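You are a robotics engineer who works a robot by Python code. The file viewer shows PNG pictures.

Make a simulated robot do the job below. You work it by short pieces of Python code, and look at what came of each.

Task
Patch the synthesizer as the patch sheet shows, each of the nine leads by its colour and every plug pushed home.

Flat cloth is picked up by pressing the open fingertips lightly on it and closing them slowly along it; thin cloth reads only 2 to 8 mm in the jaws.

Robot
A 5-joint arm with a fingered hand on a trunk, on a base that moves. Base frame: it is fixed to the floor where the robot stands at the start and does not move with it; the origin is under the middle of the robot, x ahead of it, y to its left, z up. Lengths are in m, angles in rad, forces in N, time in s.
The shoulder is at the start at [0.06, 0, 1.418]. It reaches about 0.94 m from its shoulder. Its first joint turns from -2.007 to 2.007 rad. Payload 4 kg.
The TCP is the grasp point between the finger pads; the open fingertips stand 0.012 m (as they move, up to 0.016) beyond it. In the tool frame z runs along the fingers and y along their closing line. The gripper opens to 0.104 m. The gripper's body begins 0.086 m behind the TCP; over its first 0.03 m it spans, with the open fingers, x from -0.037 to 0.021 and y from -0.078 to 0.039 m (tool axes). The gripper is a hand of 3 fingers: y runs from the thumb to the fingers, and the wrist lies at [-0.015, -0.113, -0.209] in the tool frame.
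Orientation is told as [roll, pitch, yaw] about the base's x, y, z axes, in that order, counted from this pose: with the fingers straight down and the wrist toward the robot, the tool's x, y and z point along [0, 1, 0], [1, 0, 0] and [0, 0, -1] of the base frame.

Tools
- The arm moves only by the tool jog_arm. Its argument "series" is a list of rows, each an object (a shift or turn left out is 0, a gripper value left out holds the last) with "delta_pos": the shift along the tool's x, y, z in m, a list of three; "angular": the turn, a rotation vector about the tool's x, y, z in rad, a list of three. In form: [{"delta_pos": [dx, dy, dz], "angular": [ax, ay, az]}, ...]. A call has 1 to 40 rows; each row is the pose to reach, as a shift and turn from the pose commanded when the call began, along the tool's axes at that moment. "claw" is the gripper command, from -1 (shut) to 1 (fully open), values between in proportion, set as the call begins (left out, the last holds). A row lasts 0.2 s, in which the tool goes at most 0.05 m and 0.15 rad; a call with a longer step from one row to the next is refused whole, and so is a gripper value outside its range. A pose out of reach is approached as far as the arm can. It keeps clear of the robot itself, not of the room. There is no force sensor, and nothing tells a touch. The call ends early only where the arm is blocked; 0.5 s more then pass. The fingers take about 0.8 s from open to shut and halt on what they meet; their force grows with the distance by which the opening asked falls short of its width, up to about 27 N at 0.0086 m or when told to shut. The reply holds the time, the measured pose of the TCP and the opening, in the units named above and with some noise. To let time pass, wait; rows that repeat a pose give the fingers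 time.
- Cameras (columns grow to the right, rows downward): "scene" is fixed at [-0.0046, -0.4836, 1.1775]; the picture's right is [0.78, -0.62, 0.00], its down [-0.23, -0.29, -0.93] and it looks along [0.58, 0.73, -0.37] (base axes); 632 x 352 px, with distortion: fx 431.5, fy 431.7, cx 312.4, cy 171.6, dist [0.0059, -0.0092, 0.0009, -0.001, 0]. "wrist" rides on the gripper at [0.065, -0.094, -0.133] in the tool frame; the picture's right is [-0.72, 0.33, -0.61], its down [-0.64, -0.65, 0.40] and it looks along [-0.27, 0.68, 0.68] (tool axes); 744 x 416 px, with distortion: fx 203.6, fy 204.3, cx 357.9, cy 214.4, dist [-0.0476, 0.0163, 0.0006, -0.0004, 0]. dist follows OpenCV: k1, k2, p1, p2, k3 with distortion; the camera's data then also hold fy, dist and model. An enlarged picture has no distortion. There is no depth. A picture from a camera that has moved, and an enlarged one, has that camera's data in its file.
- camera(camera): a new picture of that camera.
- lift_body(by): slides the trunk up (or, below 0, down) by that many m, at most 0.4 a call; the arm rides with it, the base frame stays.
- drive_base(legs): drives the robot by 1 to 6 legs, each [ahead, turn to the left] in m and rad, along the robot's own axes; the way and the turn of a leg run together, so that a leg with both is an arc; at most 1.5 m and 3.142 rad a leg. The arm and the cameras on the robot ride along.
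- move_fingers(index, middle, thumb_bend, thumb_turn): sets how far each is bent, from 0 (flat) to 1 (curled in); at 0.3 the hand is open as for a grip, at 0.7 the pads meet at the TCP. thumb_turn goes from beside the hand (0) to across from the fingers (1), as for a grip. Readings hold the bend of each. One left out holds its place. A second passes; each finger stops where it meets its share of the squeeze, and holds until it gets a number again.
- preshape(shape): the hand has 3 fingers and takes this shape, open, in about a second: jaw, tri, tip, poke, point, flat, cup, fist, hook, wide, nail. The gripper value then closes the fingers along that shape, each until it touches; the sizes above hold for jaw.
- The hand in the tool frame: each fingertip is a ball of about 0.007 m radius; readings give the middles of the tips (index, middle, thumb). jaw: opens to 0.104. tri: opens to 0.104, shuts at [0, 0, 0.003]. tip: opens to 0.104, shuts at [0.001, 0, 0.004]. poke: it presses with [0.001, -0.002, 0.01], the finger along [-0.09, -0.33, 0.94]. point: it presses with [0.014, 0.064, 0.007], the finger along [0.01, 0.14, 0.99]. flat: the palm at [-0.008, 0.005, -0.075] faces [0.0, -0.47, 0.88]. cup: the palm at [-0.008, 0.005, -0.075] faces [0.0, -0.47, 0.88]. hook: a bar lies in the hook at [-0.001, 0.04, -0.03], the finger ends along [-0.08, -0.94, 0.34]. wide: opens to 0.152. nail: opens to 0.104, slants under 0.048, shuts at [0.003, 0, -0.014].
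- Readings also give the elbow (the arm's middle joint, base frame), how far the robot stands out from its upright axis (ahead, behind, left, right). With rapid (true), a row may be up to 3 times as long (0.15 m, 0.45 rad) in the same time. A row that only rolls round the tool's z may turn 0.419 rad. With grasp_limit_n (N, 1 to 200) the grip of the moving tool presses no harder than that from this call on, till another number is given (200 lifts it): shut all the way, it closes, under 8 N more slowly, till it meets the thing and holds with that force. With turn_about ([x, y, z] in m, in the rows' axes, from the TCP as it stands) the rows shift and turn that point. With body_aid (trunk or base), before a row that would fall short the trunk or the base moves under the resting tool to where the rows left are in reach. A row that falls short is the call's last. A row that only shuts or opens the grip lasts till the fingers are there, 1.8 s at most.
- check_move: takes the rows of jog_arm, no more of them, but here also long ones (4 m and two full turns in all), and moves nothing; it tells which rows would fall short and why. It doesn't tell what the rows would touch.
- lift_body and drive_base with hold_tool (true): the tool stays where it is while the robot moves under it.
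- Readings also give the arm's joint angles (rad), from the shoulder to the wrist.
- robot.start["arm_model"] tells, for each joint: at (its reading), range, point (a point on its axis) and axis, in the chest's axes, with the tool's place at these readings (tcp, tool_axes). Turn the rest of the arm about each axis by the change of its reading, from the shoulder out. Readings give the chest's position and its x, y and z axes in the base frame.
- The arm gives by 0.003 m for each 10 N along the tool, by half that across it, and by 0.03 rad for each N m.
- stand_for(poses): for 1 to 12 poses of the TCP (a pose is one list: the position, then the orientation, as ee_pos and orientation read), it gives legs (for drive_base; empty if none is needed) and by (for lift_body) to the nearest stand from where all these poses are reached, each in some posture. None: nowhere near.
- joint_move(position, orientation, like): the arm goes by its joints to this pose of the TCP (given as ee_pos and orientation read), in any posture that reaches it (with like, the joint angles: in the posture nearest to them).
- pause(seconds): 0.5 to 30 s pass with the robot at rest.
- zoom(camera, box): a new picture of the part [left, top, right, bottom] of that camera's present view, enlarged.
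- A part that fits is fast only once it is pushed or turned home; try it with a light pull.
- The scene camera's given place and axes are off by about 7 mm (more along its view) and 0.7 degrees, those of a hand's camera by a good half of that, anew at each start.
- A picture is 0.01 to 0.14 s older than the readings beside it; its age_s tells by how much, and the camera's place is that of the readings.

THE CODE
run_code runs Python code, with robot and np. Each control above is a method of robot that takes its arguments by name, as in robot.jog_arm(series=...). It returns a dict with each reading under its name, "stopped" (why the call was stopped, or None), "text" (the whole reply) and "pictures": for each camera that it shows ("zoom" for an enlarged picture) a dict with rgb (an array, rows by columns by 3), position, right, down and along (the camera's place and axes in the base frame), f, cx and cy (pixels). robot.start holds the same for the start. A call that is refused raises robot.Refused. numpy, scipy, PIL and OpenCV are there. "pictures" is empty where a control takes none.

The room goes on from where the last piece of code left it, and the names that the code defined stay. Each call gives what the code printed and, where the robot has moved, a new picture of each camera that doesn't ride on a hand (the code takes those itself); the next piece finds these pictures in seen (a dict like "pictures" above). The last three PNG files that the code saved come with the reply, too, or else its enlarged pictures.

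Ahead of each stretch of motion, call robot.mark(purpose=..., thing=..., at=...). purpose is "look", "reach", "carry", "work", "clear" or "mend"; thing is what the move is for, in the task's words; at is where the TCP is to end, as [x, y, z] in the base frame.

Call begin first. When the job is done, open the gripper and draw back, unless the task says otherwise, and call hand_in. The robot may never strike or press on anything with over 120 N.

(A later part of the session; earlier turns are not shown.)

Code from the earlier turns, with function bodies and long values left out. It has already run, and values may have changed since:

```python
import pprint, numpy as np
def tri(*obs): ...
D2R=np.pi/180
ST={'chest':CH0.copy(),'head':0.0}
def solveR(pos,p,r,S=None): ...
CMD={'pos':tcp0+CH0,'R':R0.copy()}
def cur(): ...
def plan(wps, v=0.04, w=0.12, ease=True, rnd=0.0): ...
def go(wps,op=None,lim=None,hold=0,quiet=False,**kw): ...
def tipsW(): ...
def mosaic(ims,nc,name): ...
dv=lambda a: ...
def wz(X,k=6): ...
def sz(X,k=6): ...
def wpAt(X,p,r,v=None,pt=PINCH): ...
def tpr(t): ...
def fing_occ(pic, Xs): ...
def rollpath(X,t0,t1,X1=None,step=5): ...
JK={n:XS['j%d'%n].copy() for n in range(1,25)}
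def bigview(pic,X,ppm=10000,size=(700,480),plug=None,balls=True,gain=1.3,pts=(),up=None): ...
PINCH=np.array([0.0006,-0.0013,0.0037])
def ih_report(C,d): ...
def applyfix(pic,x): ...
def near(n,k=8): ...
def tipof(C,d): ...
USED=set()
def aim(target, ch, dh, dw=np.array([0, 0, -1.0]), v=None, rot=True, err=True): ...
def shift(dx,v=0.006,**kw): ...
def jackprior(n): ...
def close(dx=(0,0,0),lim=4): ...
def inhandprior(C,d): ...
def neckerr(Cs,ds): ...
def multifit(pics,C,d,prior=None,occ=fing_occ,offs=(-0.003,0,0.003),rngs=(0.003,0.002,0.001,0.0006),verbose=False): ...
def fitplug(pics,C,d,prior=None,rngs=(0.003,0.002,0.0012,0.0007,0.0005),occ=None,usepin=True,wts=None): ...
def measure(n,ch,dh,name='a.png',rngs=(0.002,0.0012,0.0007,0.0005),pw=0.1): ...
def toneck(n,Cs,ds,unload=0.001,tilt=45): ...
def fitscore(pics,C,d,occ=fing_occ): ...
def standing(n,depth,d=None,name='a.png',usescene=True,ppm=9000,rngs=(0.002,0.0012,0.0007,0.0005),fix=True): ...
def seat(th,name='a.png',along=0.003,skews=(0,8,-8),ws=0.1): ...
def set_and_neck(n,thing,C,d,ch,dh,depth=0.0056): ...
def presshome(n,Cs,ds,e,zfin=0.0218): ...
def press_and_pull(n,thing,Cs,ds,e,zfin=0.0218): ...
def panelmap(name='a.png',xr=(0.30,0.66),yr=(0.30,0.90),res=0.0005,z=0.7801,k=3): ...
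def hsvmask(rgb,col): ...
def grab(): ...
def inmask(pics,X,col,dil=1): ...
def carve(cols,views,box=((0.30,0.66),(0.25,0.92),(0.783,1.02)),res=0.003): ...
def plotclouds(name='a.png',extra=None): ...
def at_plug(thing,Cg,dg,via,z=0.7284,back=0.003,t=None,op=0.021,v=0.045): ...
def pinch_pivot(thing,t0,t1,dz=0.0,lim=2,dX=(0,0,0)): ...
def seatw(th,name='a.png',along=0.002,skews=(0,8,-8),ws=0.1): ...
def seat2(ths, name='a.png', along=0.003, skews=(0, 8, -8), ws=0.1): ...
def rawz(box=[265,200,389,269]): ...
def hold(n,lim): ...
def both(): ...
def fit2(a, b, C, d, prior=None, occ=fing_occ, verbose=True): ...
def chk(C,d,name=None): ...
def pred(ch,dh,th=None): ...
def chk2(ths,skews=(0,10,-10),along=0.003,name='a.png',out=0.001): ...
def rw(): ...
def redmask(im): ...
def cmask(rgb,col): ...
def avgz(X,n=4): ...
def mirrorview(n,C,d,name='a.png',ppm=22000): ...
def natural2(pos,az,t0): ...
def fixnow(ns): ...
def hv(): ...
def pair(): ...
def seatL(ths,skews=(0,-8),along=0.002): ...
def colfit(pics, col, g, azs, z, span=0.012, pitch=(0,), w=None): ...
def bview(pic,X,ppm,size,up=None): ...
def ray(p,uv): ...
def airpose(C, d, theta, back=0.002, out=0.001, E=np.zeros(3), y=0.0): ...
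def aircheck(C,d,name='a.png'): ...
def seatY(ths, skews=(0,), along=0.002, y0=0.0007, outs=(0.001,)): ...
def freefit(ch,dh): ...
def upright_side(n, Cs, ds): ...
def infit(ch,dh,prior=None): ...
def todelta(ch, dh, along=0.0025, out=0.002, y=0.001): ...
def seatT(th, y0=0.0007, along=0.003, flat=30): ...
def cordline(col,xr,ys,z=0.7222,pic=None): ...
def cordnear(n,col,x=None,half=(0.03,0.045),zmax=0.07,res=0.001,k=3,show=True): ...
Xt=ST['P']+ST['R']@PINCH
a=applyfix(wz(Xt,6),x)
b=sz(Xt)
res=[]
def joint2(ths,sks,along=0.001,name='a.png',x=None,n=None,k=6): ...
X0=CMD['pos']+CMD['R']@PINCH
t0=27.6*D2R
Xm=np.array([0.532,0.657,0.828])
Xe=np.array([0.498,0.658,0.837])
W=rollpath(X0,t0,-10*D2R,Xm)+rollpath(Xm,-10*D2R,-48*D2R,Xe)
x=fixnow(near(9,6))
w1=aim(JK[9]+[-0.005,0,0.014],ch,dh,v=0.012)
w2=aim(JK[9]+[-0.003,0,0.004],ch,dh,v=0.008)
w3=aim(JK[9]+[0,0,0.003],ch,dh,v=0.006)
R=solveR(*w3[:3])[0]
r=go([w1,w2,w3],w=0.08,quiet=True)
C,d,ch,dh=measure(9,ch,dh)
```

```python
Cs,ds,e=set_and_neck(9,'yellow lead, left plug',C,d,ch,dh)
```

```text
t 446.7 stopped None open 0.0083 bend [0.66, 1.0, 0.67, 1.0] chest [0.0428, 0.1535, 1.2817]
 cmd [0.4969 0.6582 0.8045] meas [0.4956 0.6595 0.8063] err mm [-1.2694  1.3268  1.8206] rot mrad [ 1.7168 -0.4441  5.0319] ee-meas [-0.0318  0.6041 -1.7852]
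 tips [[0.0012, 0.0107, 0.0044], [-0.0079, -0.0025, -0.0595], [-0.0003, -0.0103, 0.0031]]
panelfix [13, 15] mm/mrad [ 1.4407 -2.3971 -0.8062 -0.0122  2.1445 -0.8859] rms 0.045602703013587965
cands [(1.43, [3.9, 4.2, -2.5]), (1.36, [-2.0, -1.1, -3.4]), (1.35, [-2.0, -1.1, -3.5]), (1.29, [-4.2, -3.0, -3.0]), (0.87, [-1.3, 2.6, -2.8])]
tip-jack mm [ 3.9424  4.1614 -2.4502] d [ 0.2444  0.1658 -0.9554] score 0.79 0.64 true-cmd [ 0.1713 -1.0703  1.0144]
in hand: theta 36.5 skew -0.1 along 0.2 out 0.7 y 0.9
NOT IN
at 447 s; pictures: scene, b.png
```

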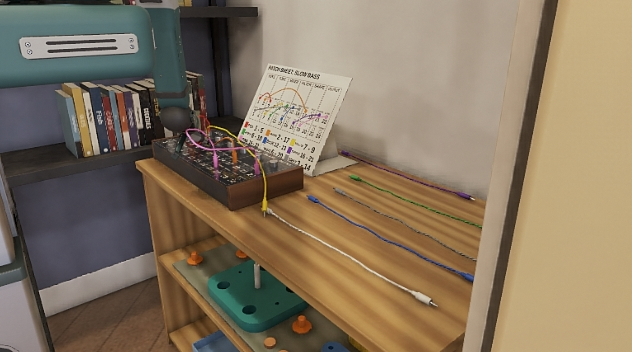

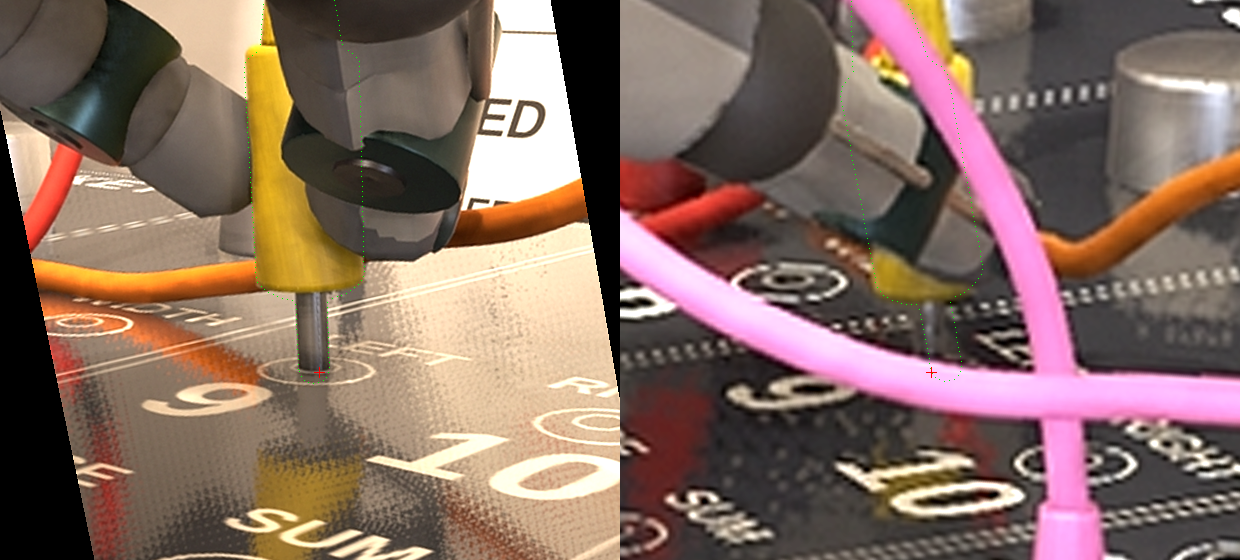

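```python
Cs,ds=standing(9,0.0038)
ih_report(Cs,ds)
if ds[2]<-0.99:
    r=toneck(9,Cs,ds)
    Cs,ds=standing(9,0.0038);e=neckerr(Cs,ds)
```

```text
panelfix [13, 15] mm/mrad [ 1.4395 -2.3984 -0.8058 -0.0124  2.1464 -0.8892] rms 0.04565009255475097
cands [(1.55, [0.022, -0.035]), (1.55, [0.018, -0.039]), (1.55, [0.017, -0.042]), (1.53, [0.025, -0.032]), (1.53, [0.025, -0.034]), (1.48, [-0.006, -0.059]), (1.46, [-0.031, -0.078])]
gap mm 9.9 lean [ 0.0221 -0.0354 -0.9991] C-jack [-0.6565  1.448  22.5766]
in hand: theta 50.9 skew -10.1 along -0.1 out 2.7 y 2.2
panelfix [10, 6, 11, 12, 8, 13, 15, 7, 14, 4] mm/mrad [ 2.6502 -1.3406 -1.0015 -2.1227  0.3046 -1.3972] rms 0.03996092445603459
cands [(1.45, [-0.062, 0.06]), (1.45, [-0.062, 0.059]), (1.44, [-0.064, 0.058]), (1.44, [-0.063, 0.058]), (1.41, [-0.062, 0.059]), (1.19, [0.022, 0.121]), (0.64, [0.073, -0.025])]
gap mm 10.1 lean [-0.0617  0.0597 -0.9963] C-jack [ 1.4908 -1.4941 22.7637]
neck err: fwd 1.5 side -4.7 up 0.9
at 449 s; pictures: scene, a.png
```

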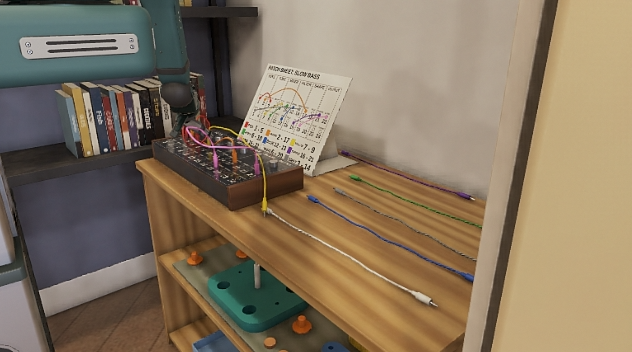

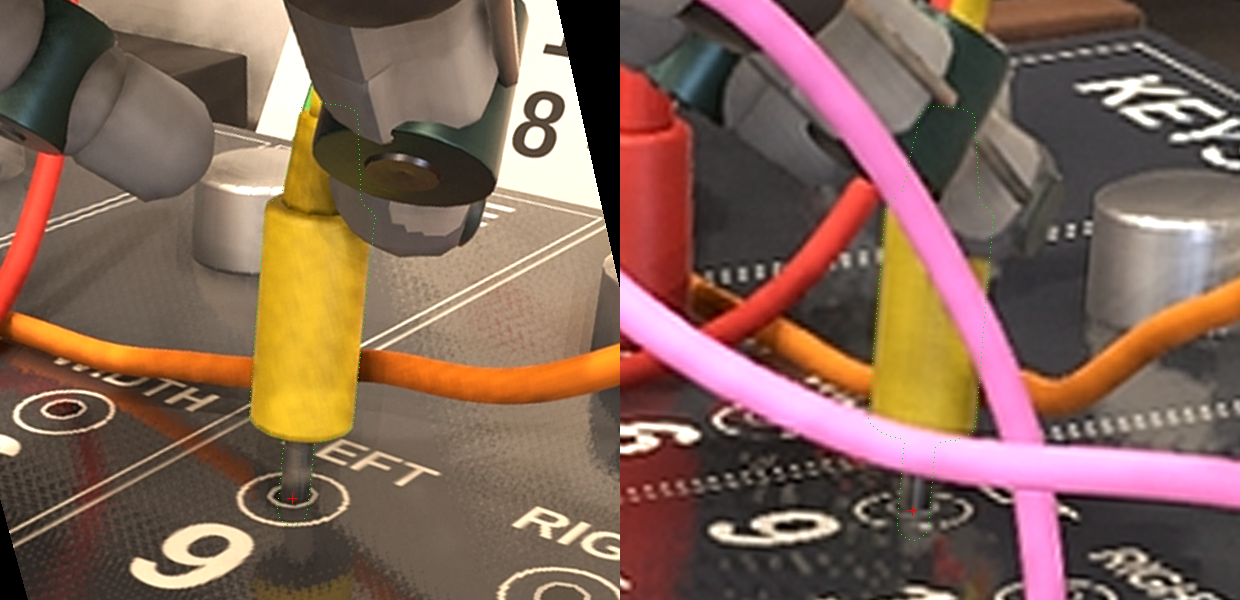

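```python
C2_,d2_,e2_=upright_side(9,Cs,ds)
press_and_pull(9,'yellow lead, left plug',C2_,d2_,e2_)
```

```text
neck err: fwd 1.5 side -1.8 up 1.0
neck pinch [[0.0011, 0.0023, 0.0045], [-0.0097, -0.004, -0.049], [0.0008, -0.0124, 0.0034]]
None [[0.0035, -0.0019, 0.002], [-0.0087, -0.0032, -0.0551], [-0.0021, -0.0084, 0.004]]
pinch-jack [-1.3413 -0.5093 22.4249] true-cmd [ 1.1388 -1.3633 -0.1443] chest tilt 0.0002 -0.0001
deflection 0.6 pinch height 22.4
at 453 s; pictures: scene, a.png
```

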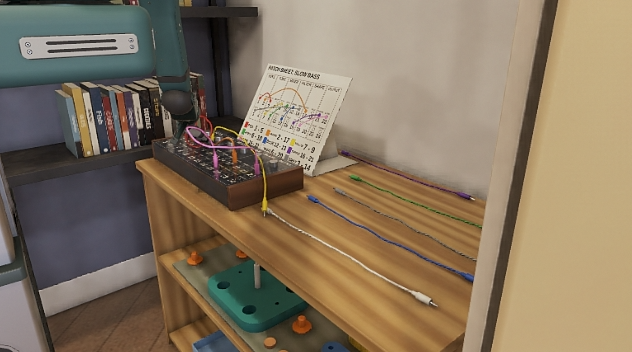

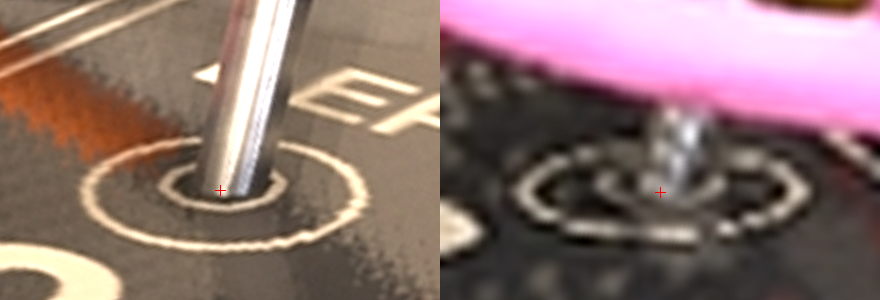

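```python
x=fixnow(near(9,14))
Xv=JK[9]+[0,0,0.02];a=applyfix(wz(Xv,4),x);b=sz(Xv)
va=bview(a,Xv,8000,(620,620),up=[0,0,1]);vb=bview(b,Xv,8000,(620,620),up=[0,0,1])
mosaic([bigview(p,Xv,8000,(620,620),up=[0,0,1],pts=[JK[9]]) for p in (a,b)],2,'a.png');print(tipsW())
```

```text
panelfix [10, 11, 12, 13, 15, 16] mm/mrad [ 2.326  -2.9768 -1.4631 -2.3901  1.1473 -2.4027] rms 0.03985233997279804
[array([0.4984, 0.6562, 0.8017]), array([0.4672, 0.6508, 0.8508]), array([0.5045, 0.6504, 0.8042])]
at 453 s; pictures: a.png
```

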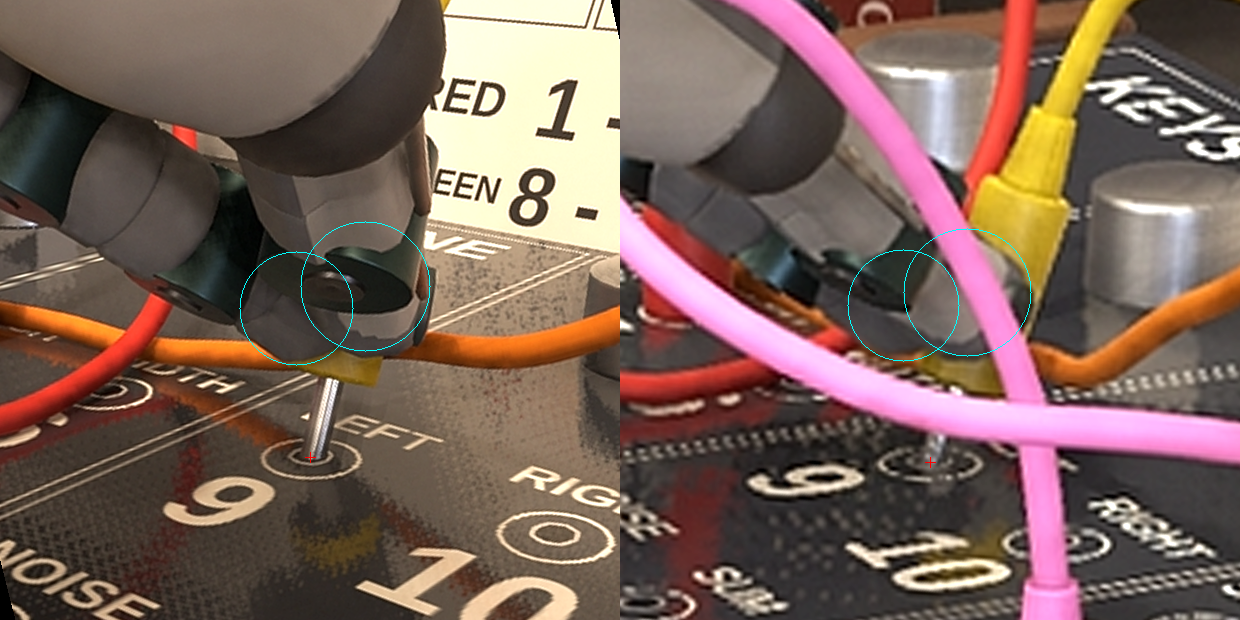

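```python
occ=lambda pic,Xs:fing_occ(pic,Xs)|(Xs[:,2]<0.7805)
res=[]
for lx in (0.2,0.35,0.5):
  for ly in (-0.1,0.1):
    u=np.array([lx,ly,1.]);u/=np.linalg.norm(u)
    C1,d1=fitplug([a,b],JK[9]+u*0.0245,-u,prior=lambda C,d:0.3*np.array(jackprior(9)(C,d)),occ=occ);res.append((fitscore([a],C1,d1,occ)+fitscore([b],C1,d1,occ),C1,d1))
    print(round(res[-1][0],2),(C1-JK[9])*1e3,d1,(tipof(C1,d1)-JK[9])*1e3)
s,C,d=max(res,key=lambda t:t[0]);ih_report(C,d)
mosaic([bigview(p,Xv,8000,(620,620),up=[0,0,1],pts=[JK[9]],plug=(C,d),balls=False) for p in (a,b)],2,'a.png')
```

```text
1.07 [ 3.1838 -4.6642 24.3254] [-0.1365  0.212  -0.9677] [-0.3927  0.8895 -1.0282]
1.0 [ 1.5103 -5.7265 25.0209] [-0.0274  0.2659 -0.9636] [ 0.7936  1.2399 -0.2258]
1.37 [ 8.5917 -0.4188 22.0539] [-0.3156  0.0839 -0.9452] [ 0.3223  1.7801 -2.7094]
1.37 [ 8.5733 -0.4478 22.0616] [-0.3158  0.0844 -0.9451] [ 0.3001  1.7629 -2.6994]
1.37 [ 8.5721 -0.4448 22.0622] [-0.3159  0.0841 -0.945 ] [ 0.2943  1.7575 -2.698 ]
1.37 [ 8.5774 -0.4403 22.0579] [-0.316   0.0841 -0.945 ] [ 0.297   1.7619 -2.7015]
in hand: theta 62.5 skew 7.0 along -2.7 out 9.4 y -0.8
at 453 s; pictures: a.png
```

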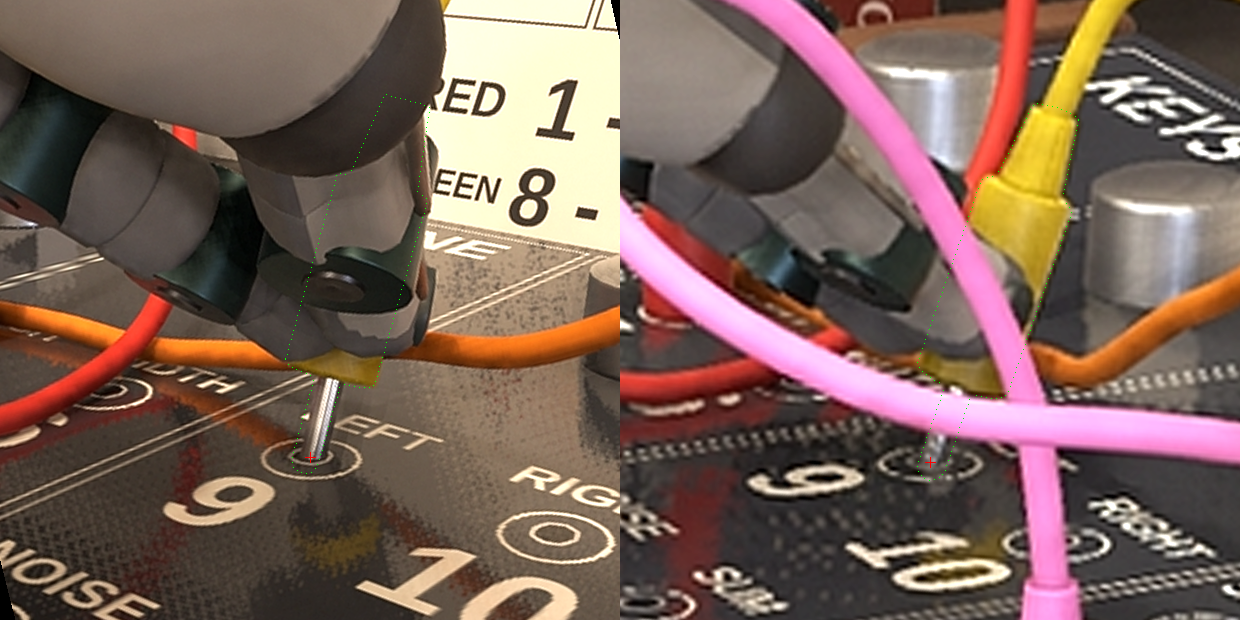

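```python
robot.mark(purpose='mend',thing='yellow lead, left plug in jack 9, grip anew at the neck',at=[float(v) for v in CMD['pos']+[0.003,0,0.018]])
P_,p_,r_=cur()
r=go([(P_+[-0.0005,0,0.0015],p_,r_,0.001),(P_+[0.002,-0.0005,0.0185],p_,r_,0.007)],op=0.022,lim=10,quiet=True)
Cs,ds=standing(9,0.0033);e=neckerr(Cs,ds)
```

```text
panelfix [10, 11, 12, 8, 13, 15, 14] mm/mrad [ 2.5515 -2.2129 -1.553  -2.6705  0.7723 -2.1177] rms 0.039355116435924986
cands [(0.84, [0.1, -0.026]), (0.79, [0.193, 0.127]), (0.78, [-0.116, -0.135]), (0.77, [-0.113, -0.132]), (0.74, [-0.004, -0.041]), (0.65, [-0.066, 0.051]), (0.64, [-0.121, -0.073])]
gap mm 13.0 lean [ 0.1004 -0.0257 -0.9946] C-jack [-2.3271  0.5006 25.5874]
neck err: fwd -4.8 side 2.3 up 4.3
at 455 s; pictures: scene, a.png
```

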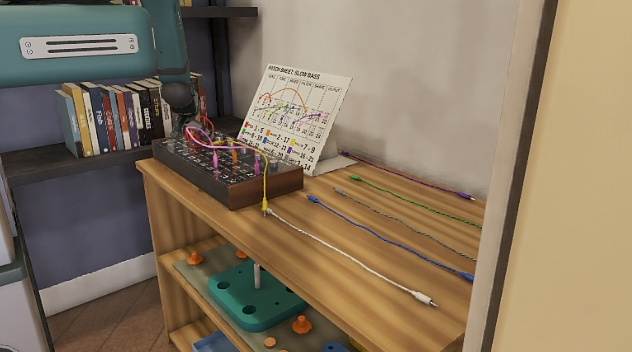

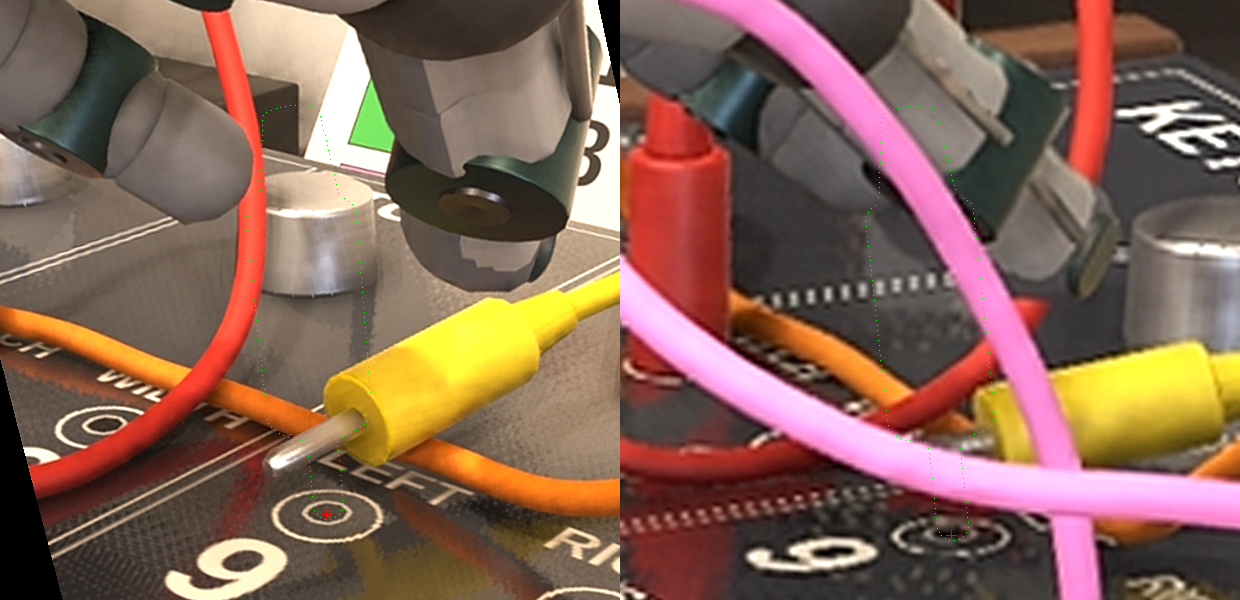

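```python
USED.discard(9)
x=fixnow(near(9,14))
Xv=JK[9]+[0,0.02,0.035];a=applyfix(wz(Xv,2.5),x);b=sz(Xv,5)
mosaic([bigview(p,Xv,3500,(620,620),up=[0,0,1],balls=False) for p in (a,b)],2,'b.png')
X0=JK[9]+[0.012,-0.005,0.015]
a=applyfix(wz(X0,4),x);b=sz(X0,6)
va=bview(a,X0,7000,(620,520),up=[0,0,1]);vb=bview(b,X0,7000,(620,520),up=[0,0,1])
mosaic([va['rgb'],vb['rgb']],2,'a.png')
```

```text
panelfix [9, 10, 11, 12, 8, 13, 15, 14] mm/mrad [ 2.5134 -2.2228 -1.5134 -2.3624  0.3762 -1.9638] rms 0.04346392837702115
at 455 s; pictures: b.png, a.png
```

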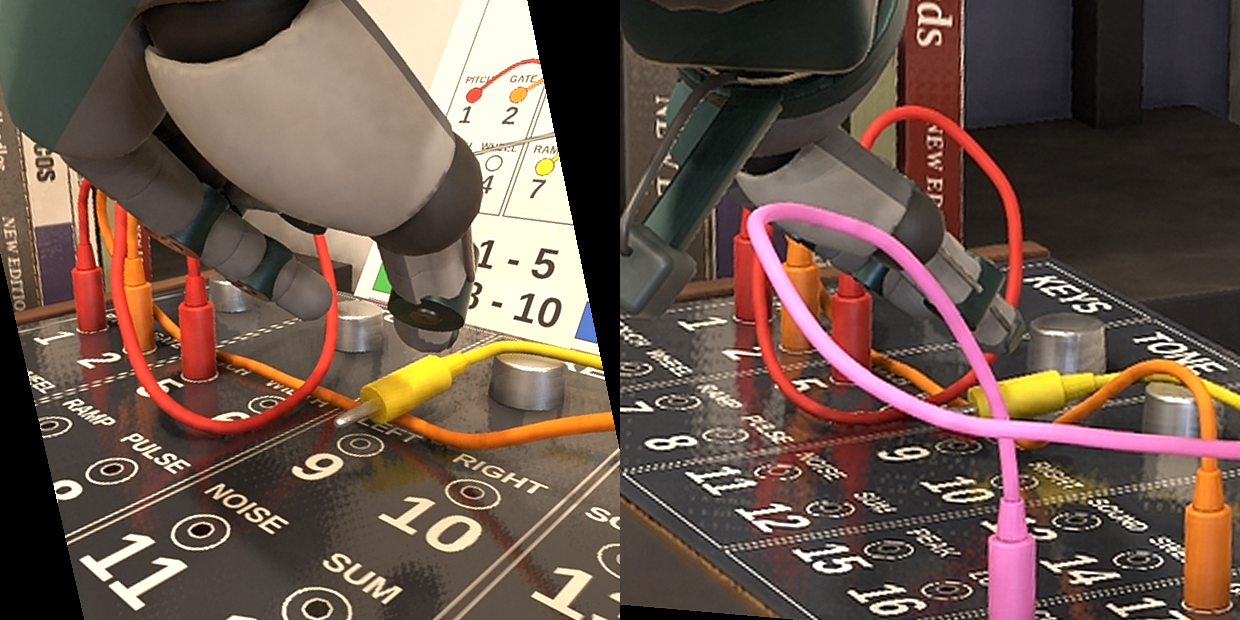

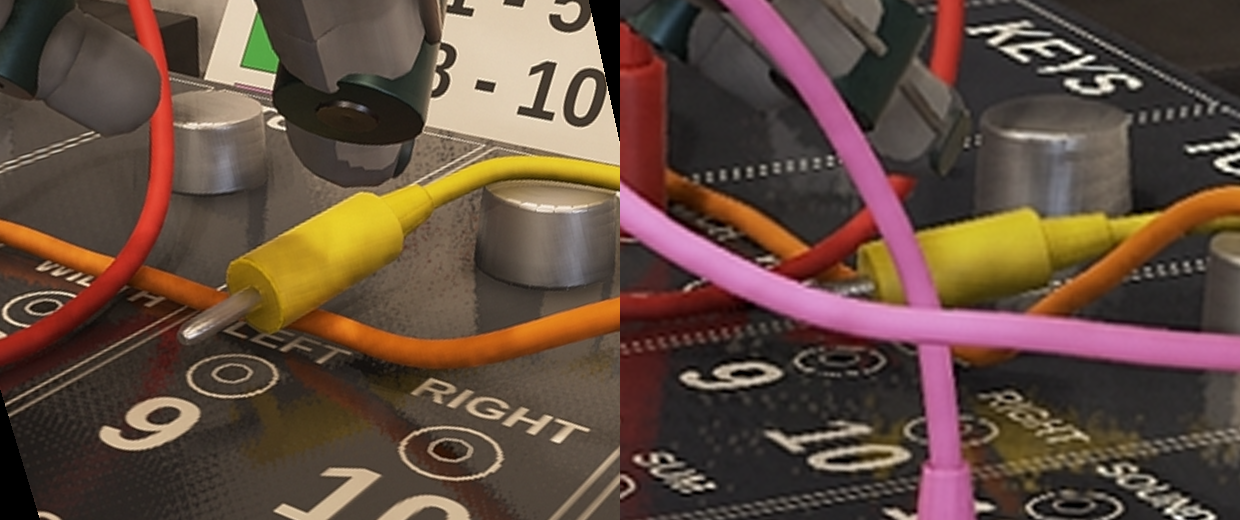

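```python
tip,e1=tri((va,(184,341)),(vb,(825-620,297)));nk,e2=tri((va,(428,196)),(vb,(1108-620,227)))
print(tip,e1,nk,e2,np.linalg.norm(tip-nk))
d=(tip-nk)/np.linalg.norm(tip-nk);C=nk+d*0.0237
Cy,dy=multifit([a,b],C,d,occ=fing_occ,verbose=True)
print(Cy,dy,tipof(Cy,dy),'az',np.arctan2(dy[1],dy[0])/D2R,'pitch',np.arcsin(dy[2])/D2R,fitscore([a],Cy,dy),fitscore([b],Cy,dy))
mosaic([bigview(p,Cy,8000,(620,520),plug=(Cy,dy),up=[0,0,1],balls=False) for p in (a,b)],2,'a.png')
print(natural2(Cy,np.arctan2(dy[1],dy[0]),-0.4)/D2R)
```

```text
[0.503  0.6659 0.7853] [np.float64(0.002244418376375198), np.float64(0.002244418376375094)] [0.5416 0.65   0.7973] [np.float64(5.082910131479162e-05), np.float64(5.082910131478587e-05)] 0.04347028706704162
0.763 [0.519  0.6548 0.7931] 171.95514667171088 -7.943788563374211
0.695 [0.5176 0.6551 0.7928] 169.49707899343514 -9.181535704977756
0.61 [0.5173 0.6564 0.7919] 156.3083905996006 -16.229828474449032
[0.519  0.6548 0.7931] [-0.9807  0.1386 -0.1382] [0.4933 0.6585 0.7894] az 171.95514667171088 pitch -7.943788563374211 0.8424601939926999 0.6760224030778231
-26.399796363599595
at 455 s; pictures: a.png
```

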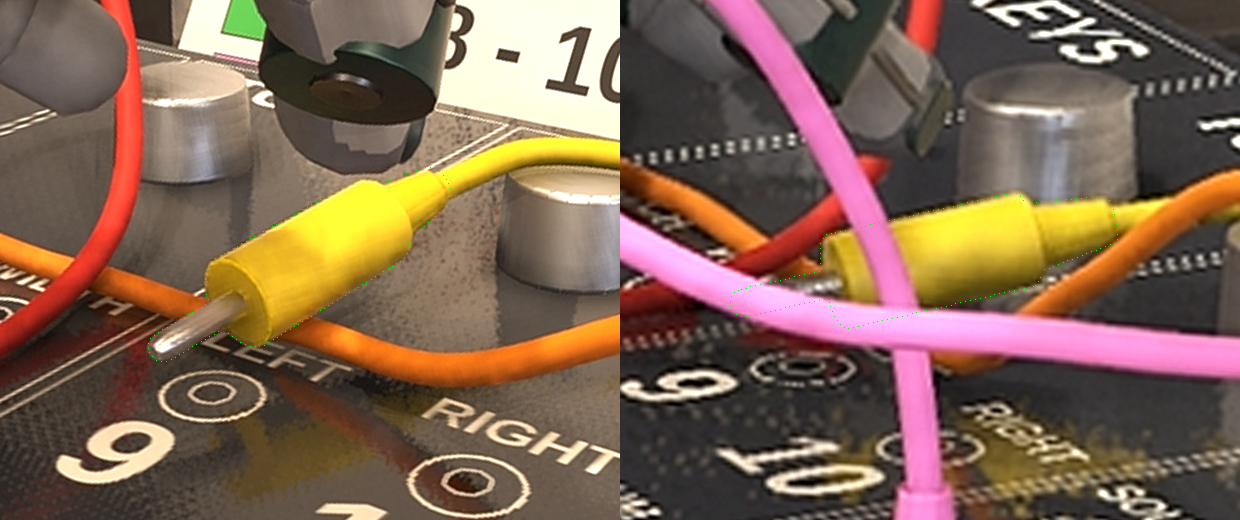

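```python
Ec=np.array([0.0012,-0.0015,-0.0010])
Xg=Cy-0.003*dy+[0,0,-0.0003]-Ec
az=np.arctan2(dy[1],dy[0]);tn=natural2(Xg,az,-0.4);print(tn/D2R)
W=[wpAt(Xg+[-0.004,0,0.020],*tpr(tn),0.02),wpAt(Xg+[0,0,0.010],*tpr(tn),0.015),wpAt(Xg,*tpr(tn),0.008)]
robot.mark(purpose='mend',thing='yellow lead, fallen left plug',at=[float(v) for v in W[-1][0]])
r=go(W,op=0.018,lim=4,w=0.11,rnd=0.5)
x=fixnow(near(9,14))
a=applyfix(wz(Cy,6),x);b=sz(Cy,6)
C,d=multifit([a,b],Cy,dy);print(C,d,fitscore([a],C,d),fitscore([b],C,d));ch,dh=ih_report(C,d)
mosaic([bigview(p,C,8000,(620,520),plug=(C,d)) for p in (a,b)],2,'a.png')
```

```text
-26.462870414771043
t 456.7 stopped None open 0.0184 bend [0.62, 0.93, 0.63, 1.0] chest [0.043, 0.1538, 1.2817]
 cmd [0.5191 0.6564 0.7976] meas [0.5205 0.6585 0.7978] err mm [1.3863 2.0779 0.1842] rot mrad [ 0.1585  2.5115 -1.1689] ee-meas [-3.698   0.4826 -1.6578]
 tips [[0.0001, 0.0158, 0.004], [-0.0084, -0.0052, -0.0468], [-0.001, -0.0171, 0.0023]]
panelfix [9, 10, 6, 11, 12, 8, 13, 15, 7] mm/mrad [ 0.2579 -3.1157 -1.494  -1.4271  2.6999  0.1393] rms 0.06341107434068805
[0.5194 0.6553 0.7927] [-0.982   0.138  -0.1293] 0.9357305392045259 0.5662730041265572
in hand: theta 108.8 skew 0.0 along 2.4 out -0.4 y 1.1
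at 457 s; pictures: scene, a.png
```

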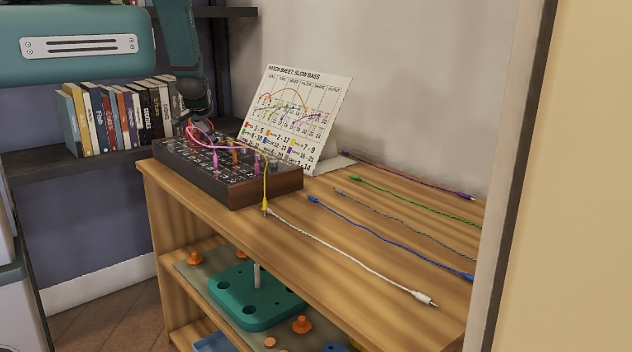

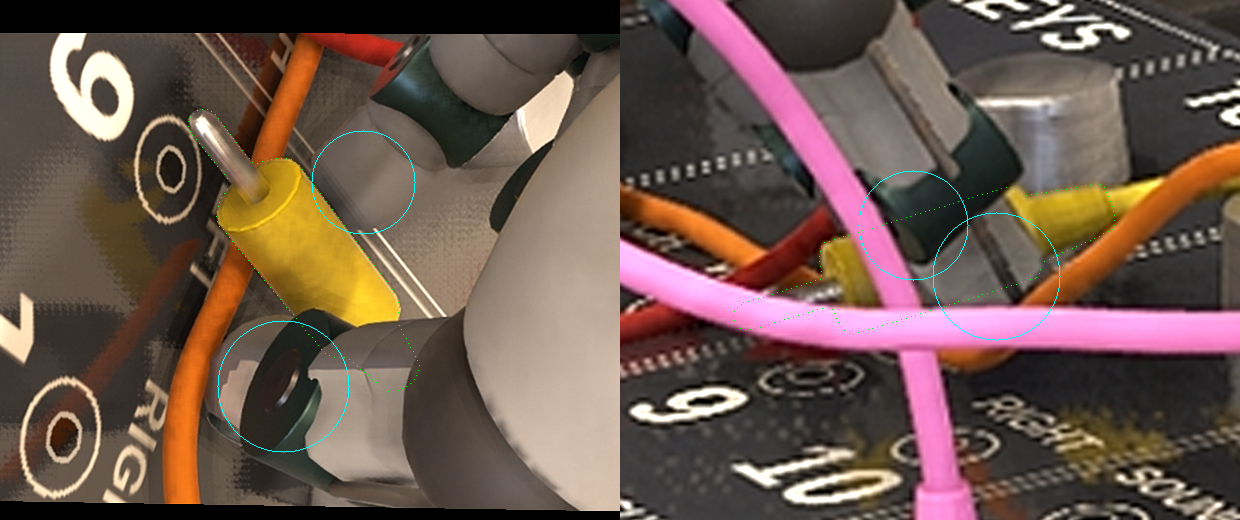

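```python
Ec=ST['P']-CMD['pos'];K=np.array([0.5597,0.6389,0])
r=close([0,0,-0.0004],lim=2)
W=[];tl=tn
for s in np.linspace(0,1,13)[1:]:
    azs=(172-69*s)*D2R;X=K+(0.0403-0.0043*s)*dv(156.5-49*s);X[2]=0.7930+0.001*np.sin(np.pi*s)-0.0022*s;X=X-Ec
    tl=natural2(X,azs,tl+0.1);W.append(wpAt(X,*tpr(tl)))
print(tl/D2R,len(plan(W,v=0.02,w=0.11)))
robot.mark(purpose='mend',thing='yellow lead, left plug turned into line',at=[float(v) for v in W[-1][0]])
r=go(W,op=0,lim=2,v=0.02,w=0.11)
C,d,ch,dh,ims=chk2([45*D2R,58*D2R],skews=(-10,),along=0.002)
```

```text
t 458.0 stopped None open 0.0075 bend [0.67, 0.95, 0.66, 1.0] chest [0.043, 0.1537, 1.2816]
 cmd [0.5191 0.6564 0.7972] meas [0.5202 0.6582 0.7974] err mm [1.0953 1.7237 0.2363] rot mrad [ 0.2041  2.1599 -0.7907] ee-meas [-3.707   0.5367 -1.6099]
 tips [[0.0009, 0.0098, 0.0041], [-0.0089, -0.004, -0.0503], [0.001, -0.0131, 0.0022]]
30.188395125057376 16
t 461.7 stopped None open 0.0071 bend [0.69, 0.95, 0.67, 1.0] chest [0.043, 0.1537, 1.2816]
 cmd [0.5479 0.6725 0.7954] meas [0.5476 0.6721 0.7951] err mm [-0.3174 -0.394  -0.2555] rot mrad [-0.5082  3.9146 -0.4328] ee-meas [-0.8306  1.7188 -0.4388]
 tips [[0.0022, 0.0077, 0.0043], [-0.0089, -0.004, -0.0503], [0.0004, -0.0116, 0.0019]]
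score 0.83 in hand: theta 51.9 skew -19.5 along 1.8 out -0.1 y -0.6
score 0.83 in hand: theta 48.8 skew -16.5 along 0.7 out 1.8 y -0.6
joined pitch -10.0 in hand: theta 49.2 skew -17.7 along 2.0 out 2.2 y 1.0
at 462 s; pictures: scene, a.png
```

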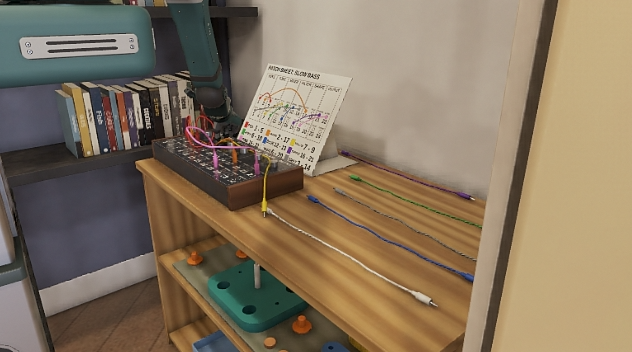

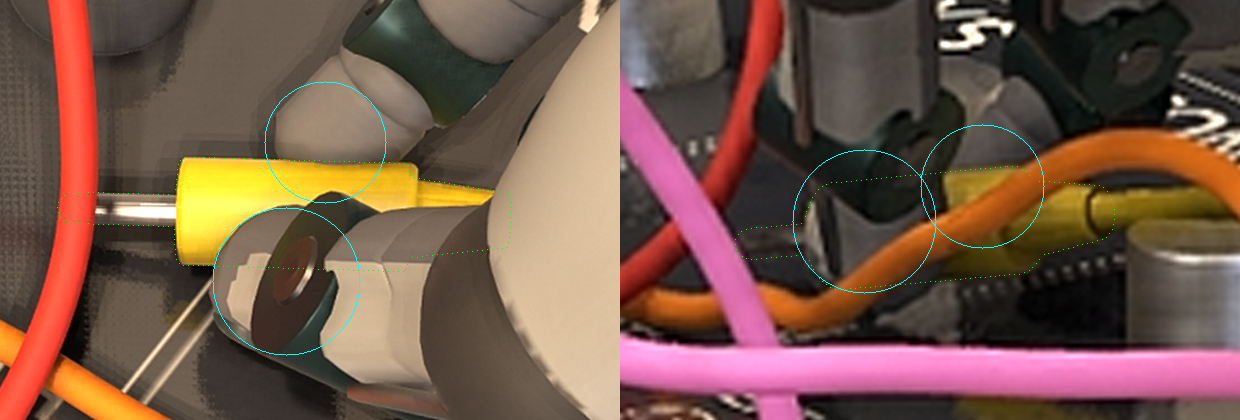

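```python
robot.mark(purpose='mend',thing='yellow lead, left plug seated anew',at=[float(v) for v in CMD['pos']+[0,0,-0.001]])
r=shift([0.0003,-0.001,-0.001],op=0.0145,lim=4,hold=1)
x=fixnow(near(9,14))
a=applyfix(wz(C,6),x);b=sz(C,6)
C1,d1=multifit([a],C,d,prior=lambda C,d:[((C+d*0.0127)[2]-0.006*np.hypot(d[0],d[1])-0.7801)*3e3]);print(C1,d1,fitscore([a],C1,d1),np.arctan2(d1[1],d1[0])/D2R,np.arcsin(d1[2])/D2R);ih_report(C1,d1)
C,d=multifit([a,b],C1,d1);print(C,d,fitscore([a],C,d),fitscore([b],C,d));ch,dh=ih_report(C,d);print(ST['P']+ST['R']@PINCH)
mosaic([bigview(p,C,9000,(620,520),plug=(C,d)) for p in (a,b)],2,'a.png')
```

```text
t 463.0 stopped None open 0.0128 bend [0.65, 0.94, 0.65, 1.0] chest [0.043, 0.1537, 1.2816]
 cmd [0.5482 0.6715 0.7944] meas [0.5488 0.6727 0.7952] err mm [0.5575 1.2725 0.8215] rot mrad [-1.7819  1.4858  0.3849] ee-meas [-1.6054 -0.0477 -0.9158]
 tips [[0.0013, 0.0129, 0.0039], [-0.0098, -0.0042, -0.0492], [-0.0011, -0.0137, 0.0029]]
panelfix [9, 10, 6, 11, 8, 13, 7, 4] mm/mrad [-0.2558 -2.7434 -2.0453 -1.3606 -0.4821 -0.7699] rms 0.04240422982955666
[0.548  0.6716 0.7889] [-0.629   0.7457 -0.22  ] 0.3285299358706509 130.1466189697214 -12.708517462308944
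in hand: theta 45.7 skew -26.6 along -0.8 out 1.5 y 0.8
[0.5479 0.6707 0.7885] [-0.6485  0.7007 -0.2975] 0.5805958056297892 0.6953216135528038
in hand: theta 40.1 skew -28.5 along -1.2 out 2.2 y 0.3
[0.5468 0.672  0.7903]
at 463 s; pictures: scene, a.png
```

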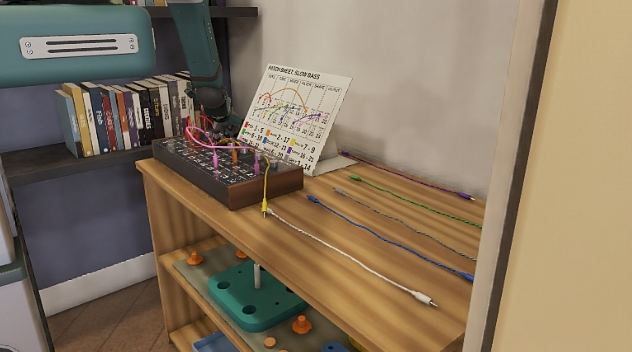

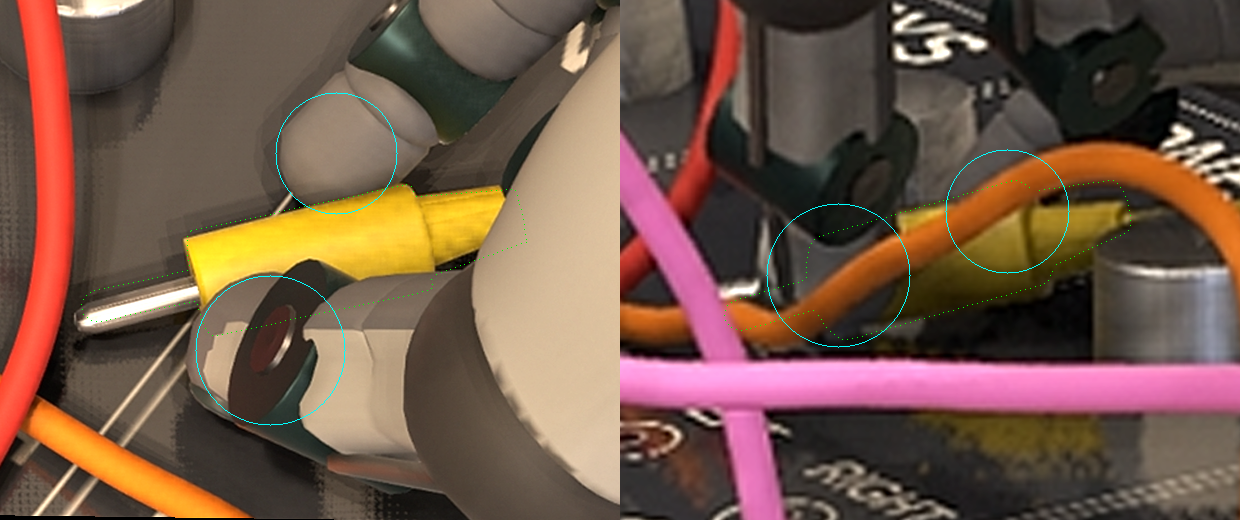

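```python
res=[]
for az in (135,143,150):
  for pt,z in ((-3,0.7865),(-12,0.7885)):
    d0=dv(az)*np.cos(pt*D2R)+[0,0,np.sin(pt*D2R)]
    C1,d1=fitplug([a,b],np.array([0.5475,0.6705,z]),d0,occ=fing_occ);res.append((fitscore([a],C1,d1)+fitscore([b],C1,d1),C1,d1))
    print(round(res[-1][0],2),C1,'az %.1f pitch %.1f'%(np.arctan2(d1[1],d1[0])/D2R,np.arcsin(d1[2])/D2R))
s,C,d=max(res,key=lambda t:t[0]);ch,dh=ih_report(C,d)
b2=sz(np.array([0.555,0.60,0.795]))
mosaic([bigview(p,C,9000,(620,420),plug=(C,d)) for p in (a,b)]+[bigview(applyfix(wz(np.array([0.555,0.65,0.795]),2),x),np.array([0.555,0.65,0.795]),3500,(620,420),up=[0,0,1]),bigview(b2,np.array([0.555,0.60,0.795]),4000,(620,420))],2,'a.png')
```

```text
1.67 [0.5476 0.6707 0.7884] az 139.6 pitch -9.7
1.67 [0.5476 0.6707 0.7884] az 139.6 pitch -9.6
1.67 [0.5477 0.6707 0.7883] az 139.5 pitch -9.9
1.6 [0.5478 0.6705 0.7884] az 135.8 pitch -16.4
1.07 [0.5478 0.6699 0.7886] az 149.2 pitch -7.2
1.01 [0.5469 0.6696 0.7887] az 144.0 pitch -14.3
in hand: theta 47.8 skew -36.2 along -1.2 out 2.1 y -0.1
at 463 s; pictures: a.png
```

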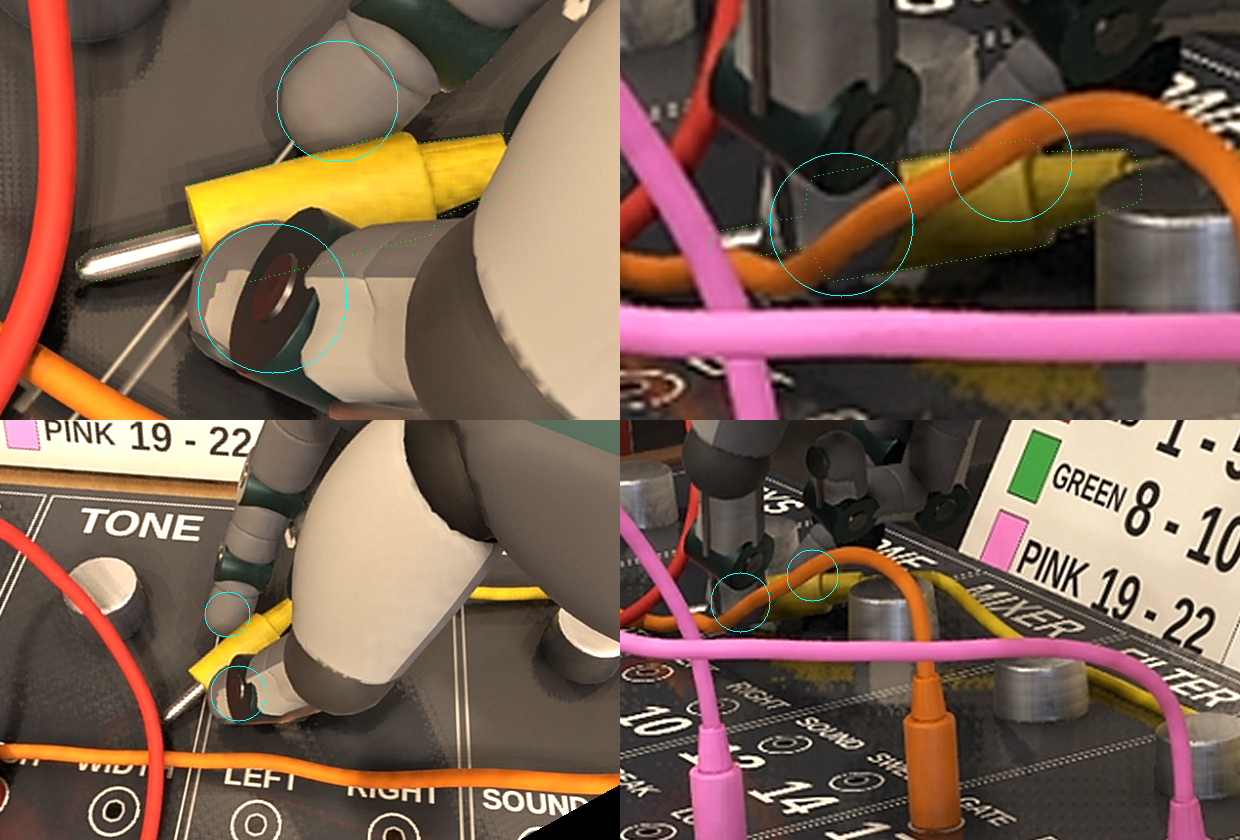

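```python
dx=-0.0022*d*[1,1,0]+[0.0005,-0.0005,-0.0013]
r=close(dx,lim=2)
C,d,ch,dh=joint2([47],[-22,-33],along=0.001,x=None,name='b.png')
```

```text
t 464.2 stopped None open 0.0104 bend [0.66, 0.95, 0.66, 1.0] chest [0.0429, 0.1539, 1.2816]
 cmd [0.5504 0.6696 0.7931] meas [0.5496 0.6709 0.7939] err mm [-0.765   1.371   0.8528] rot mrad [-0.5391  2.6875 -2.0064] ee-meas [-1.2335 -1.0397 -1.0471]
 tips [[0.0011, 0.0104, 0.0036], [-0.0086, -0.0043, -0.0498], [-0.0001, -0.0128, 0.0028]]
scores [1.34, 1.33] d [-0.6856  0.7061 -0.177 ] in hand: theta 47.8 skew -31.1 along 0.6 out -0.6 y -1.1
at 464 s; pictures: scene, b.png
```

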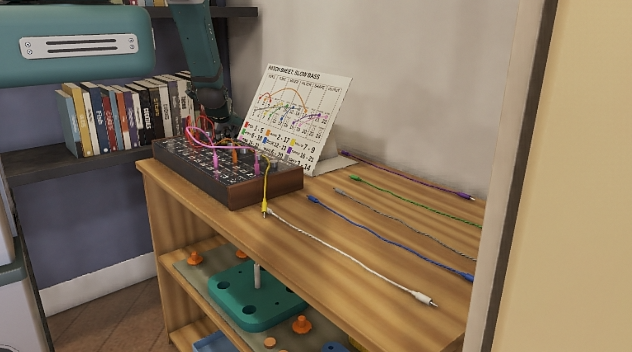

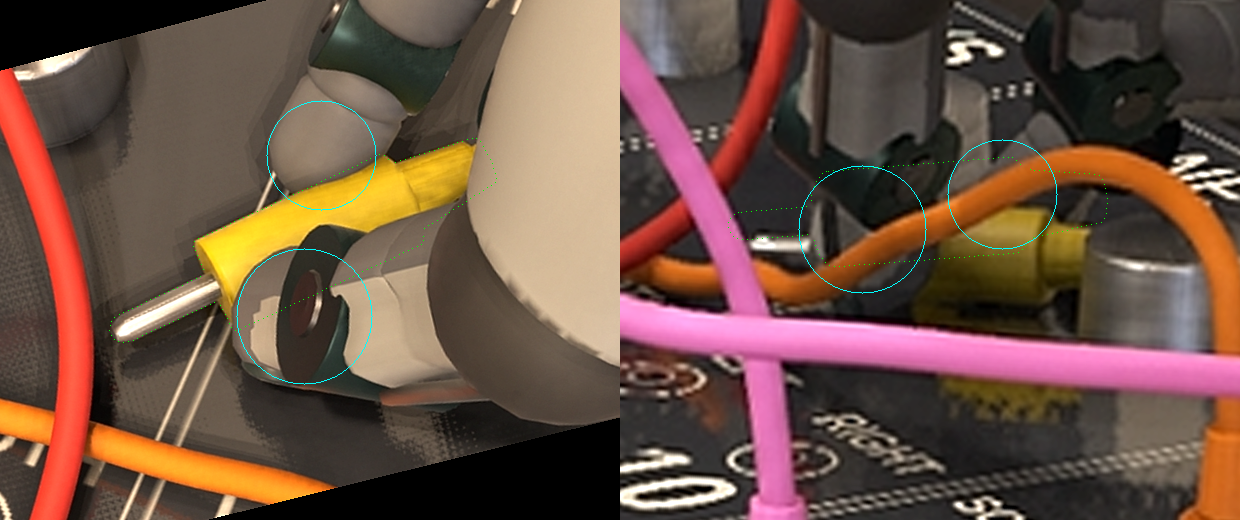

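```python
x=fixnow(near(9,14))
a=applyfix(wz(C,6),x);b=sz(C,6)
res=[]
for az in (132,140,147):
    C1,d1=fitplug([a,b],np.array([0.5485,0.6700,0.7863]),dv(az),occ=fing_occ);res.append((fitscore([a],C1,d1)+fitscore([b],C1,d1),C1,d1))
    print(round(res[-1][0],2),C1,'az %.1f pitch %.1f'%(np.arctan2(d1[1],d1[0])/D2R,np.arcsin(d1[2])/D2R))
s,C,d=max(res,key=lambda t:t[0]);ch,dh=ih_report(C,d);print(ST['P']+ST['R']@PINCH)
mosaic([bigview(p,C,9000,(620,420),plug=(C,d)) for p in (a,b)],2,'a.png')
```

```text
panelfix [9, 10, 6, 8, 13, 7] mm/mrad [ 0.726  -3.3565 -2.4471 -0.7272 -0.421  -0.7942] rms 0.043109150347090765
1.74 [0.5488 0.6701 0.7866] az 138.1 pitch -3.8
1.74 [0.5488 0.6701 0.7866] az 138.2 pitch -3.8
1.18 [0.5504 0.6707 0.7862] az 152.9 pitch 0.7
in hand: theta 55.0 skew -35.6 along 0.3 out 2.0 y 0.5
[0.5486 0.6696 0.7886]
at 464 s; pictures: a.png
```

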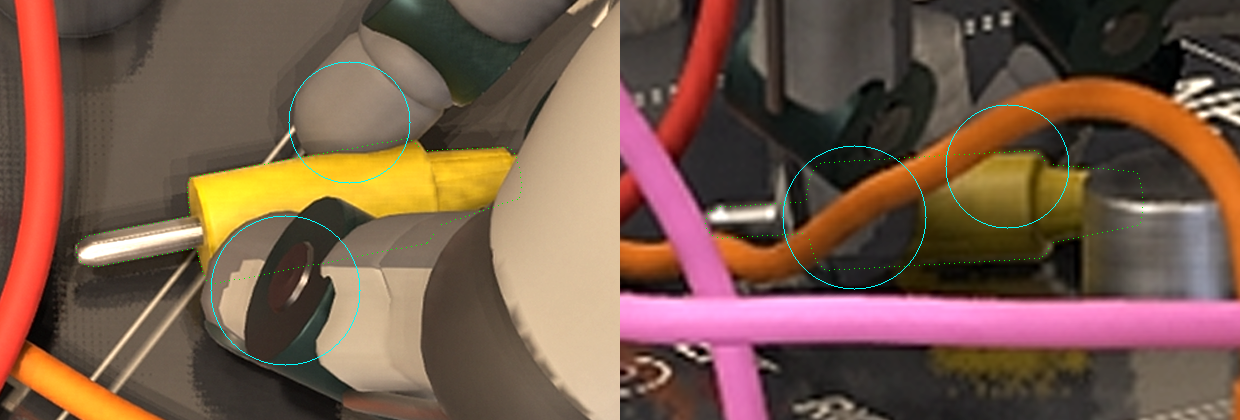

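```python
robot.mark(purpose='carry',thing='yellow lead, left plug to jack 9',at=[float(x) for x in JK[9]+[0,0,0.045]])
P_,p_,r_=cur()
r=go([(P_+[0.004,0,0.008],p_,r_),(P_+[0.005,-0.002,0.022],p_,r_)],v=0.006,op=0,lim=3,quiet=True);print(r['t'],r['opening'],r['fingertips'])
x=fixnow(near(9,14))
C,d,ch,dh=joint2([50,60],[-15,-30],along=0.0005,x=x)
```

```text
465.6 0.0 [[0.0009, 0.0051, 0.0053], [-0.009, -0.0038, -0.0486], [-0.0005, -0.0068, 0.0029]]
panelfix [9, 10, 6, 8, 13, 7, 4] mm/mrad [ 1.4179 -2.8474 -1.9458 -1.0024 -0.4971 -1.8153] rms 0.0440968403631347
scores [0.69, 0.69, 0.63, 0.63] d [-0.6896  0.7022 -0.1772] in hand: theta 48.1 skew -31.8 along -0.8 out 0.9 y 0.6
at 466 s; pictures: scene, a.png
```

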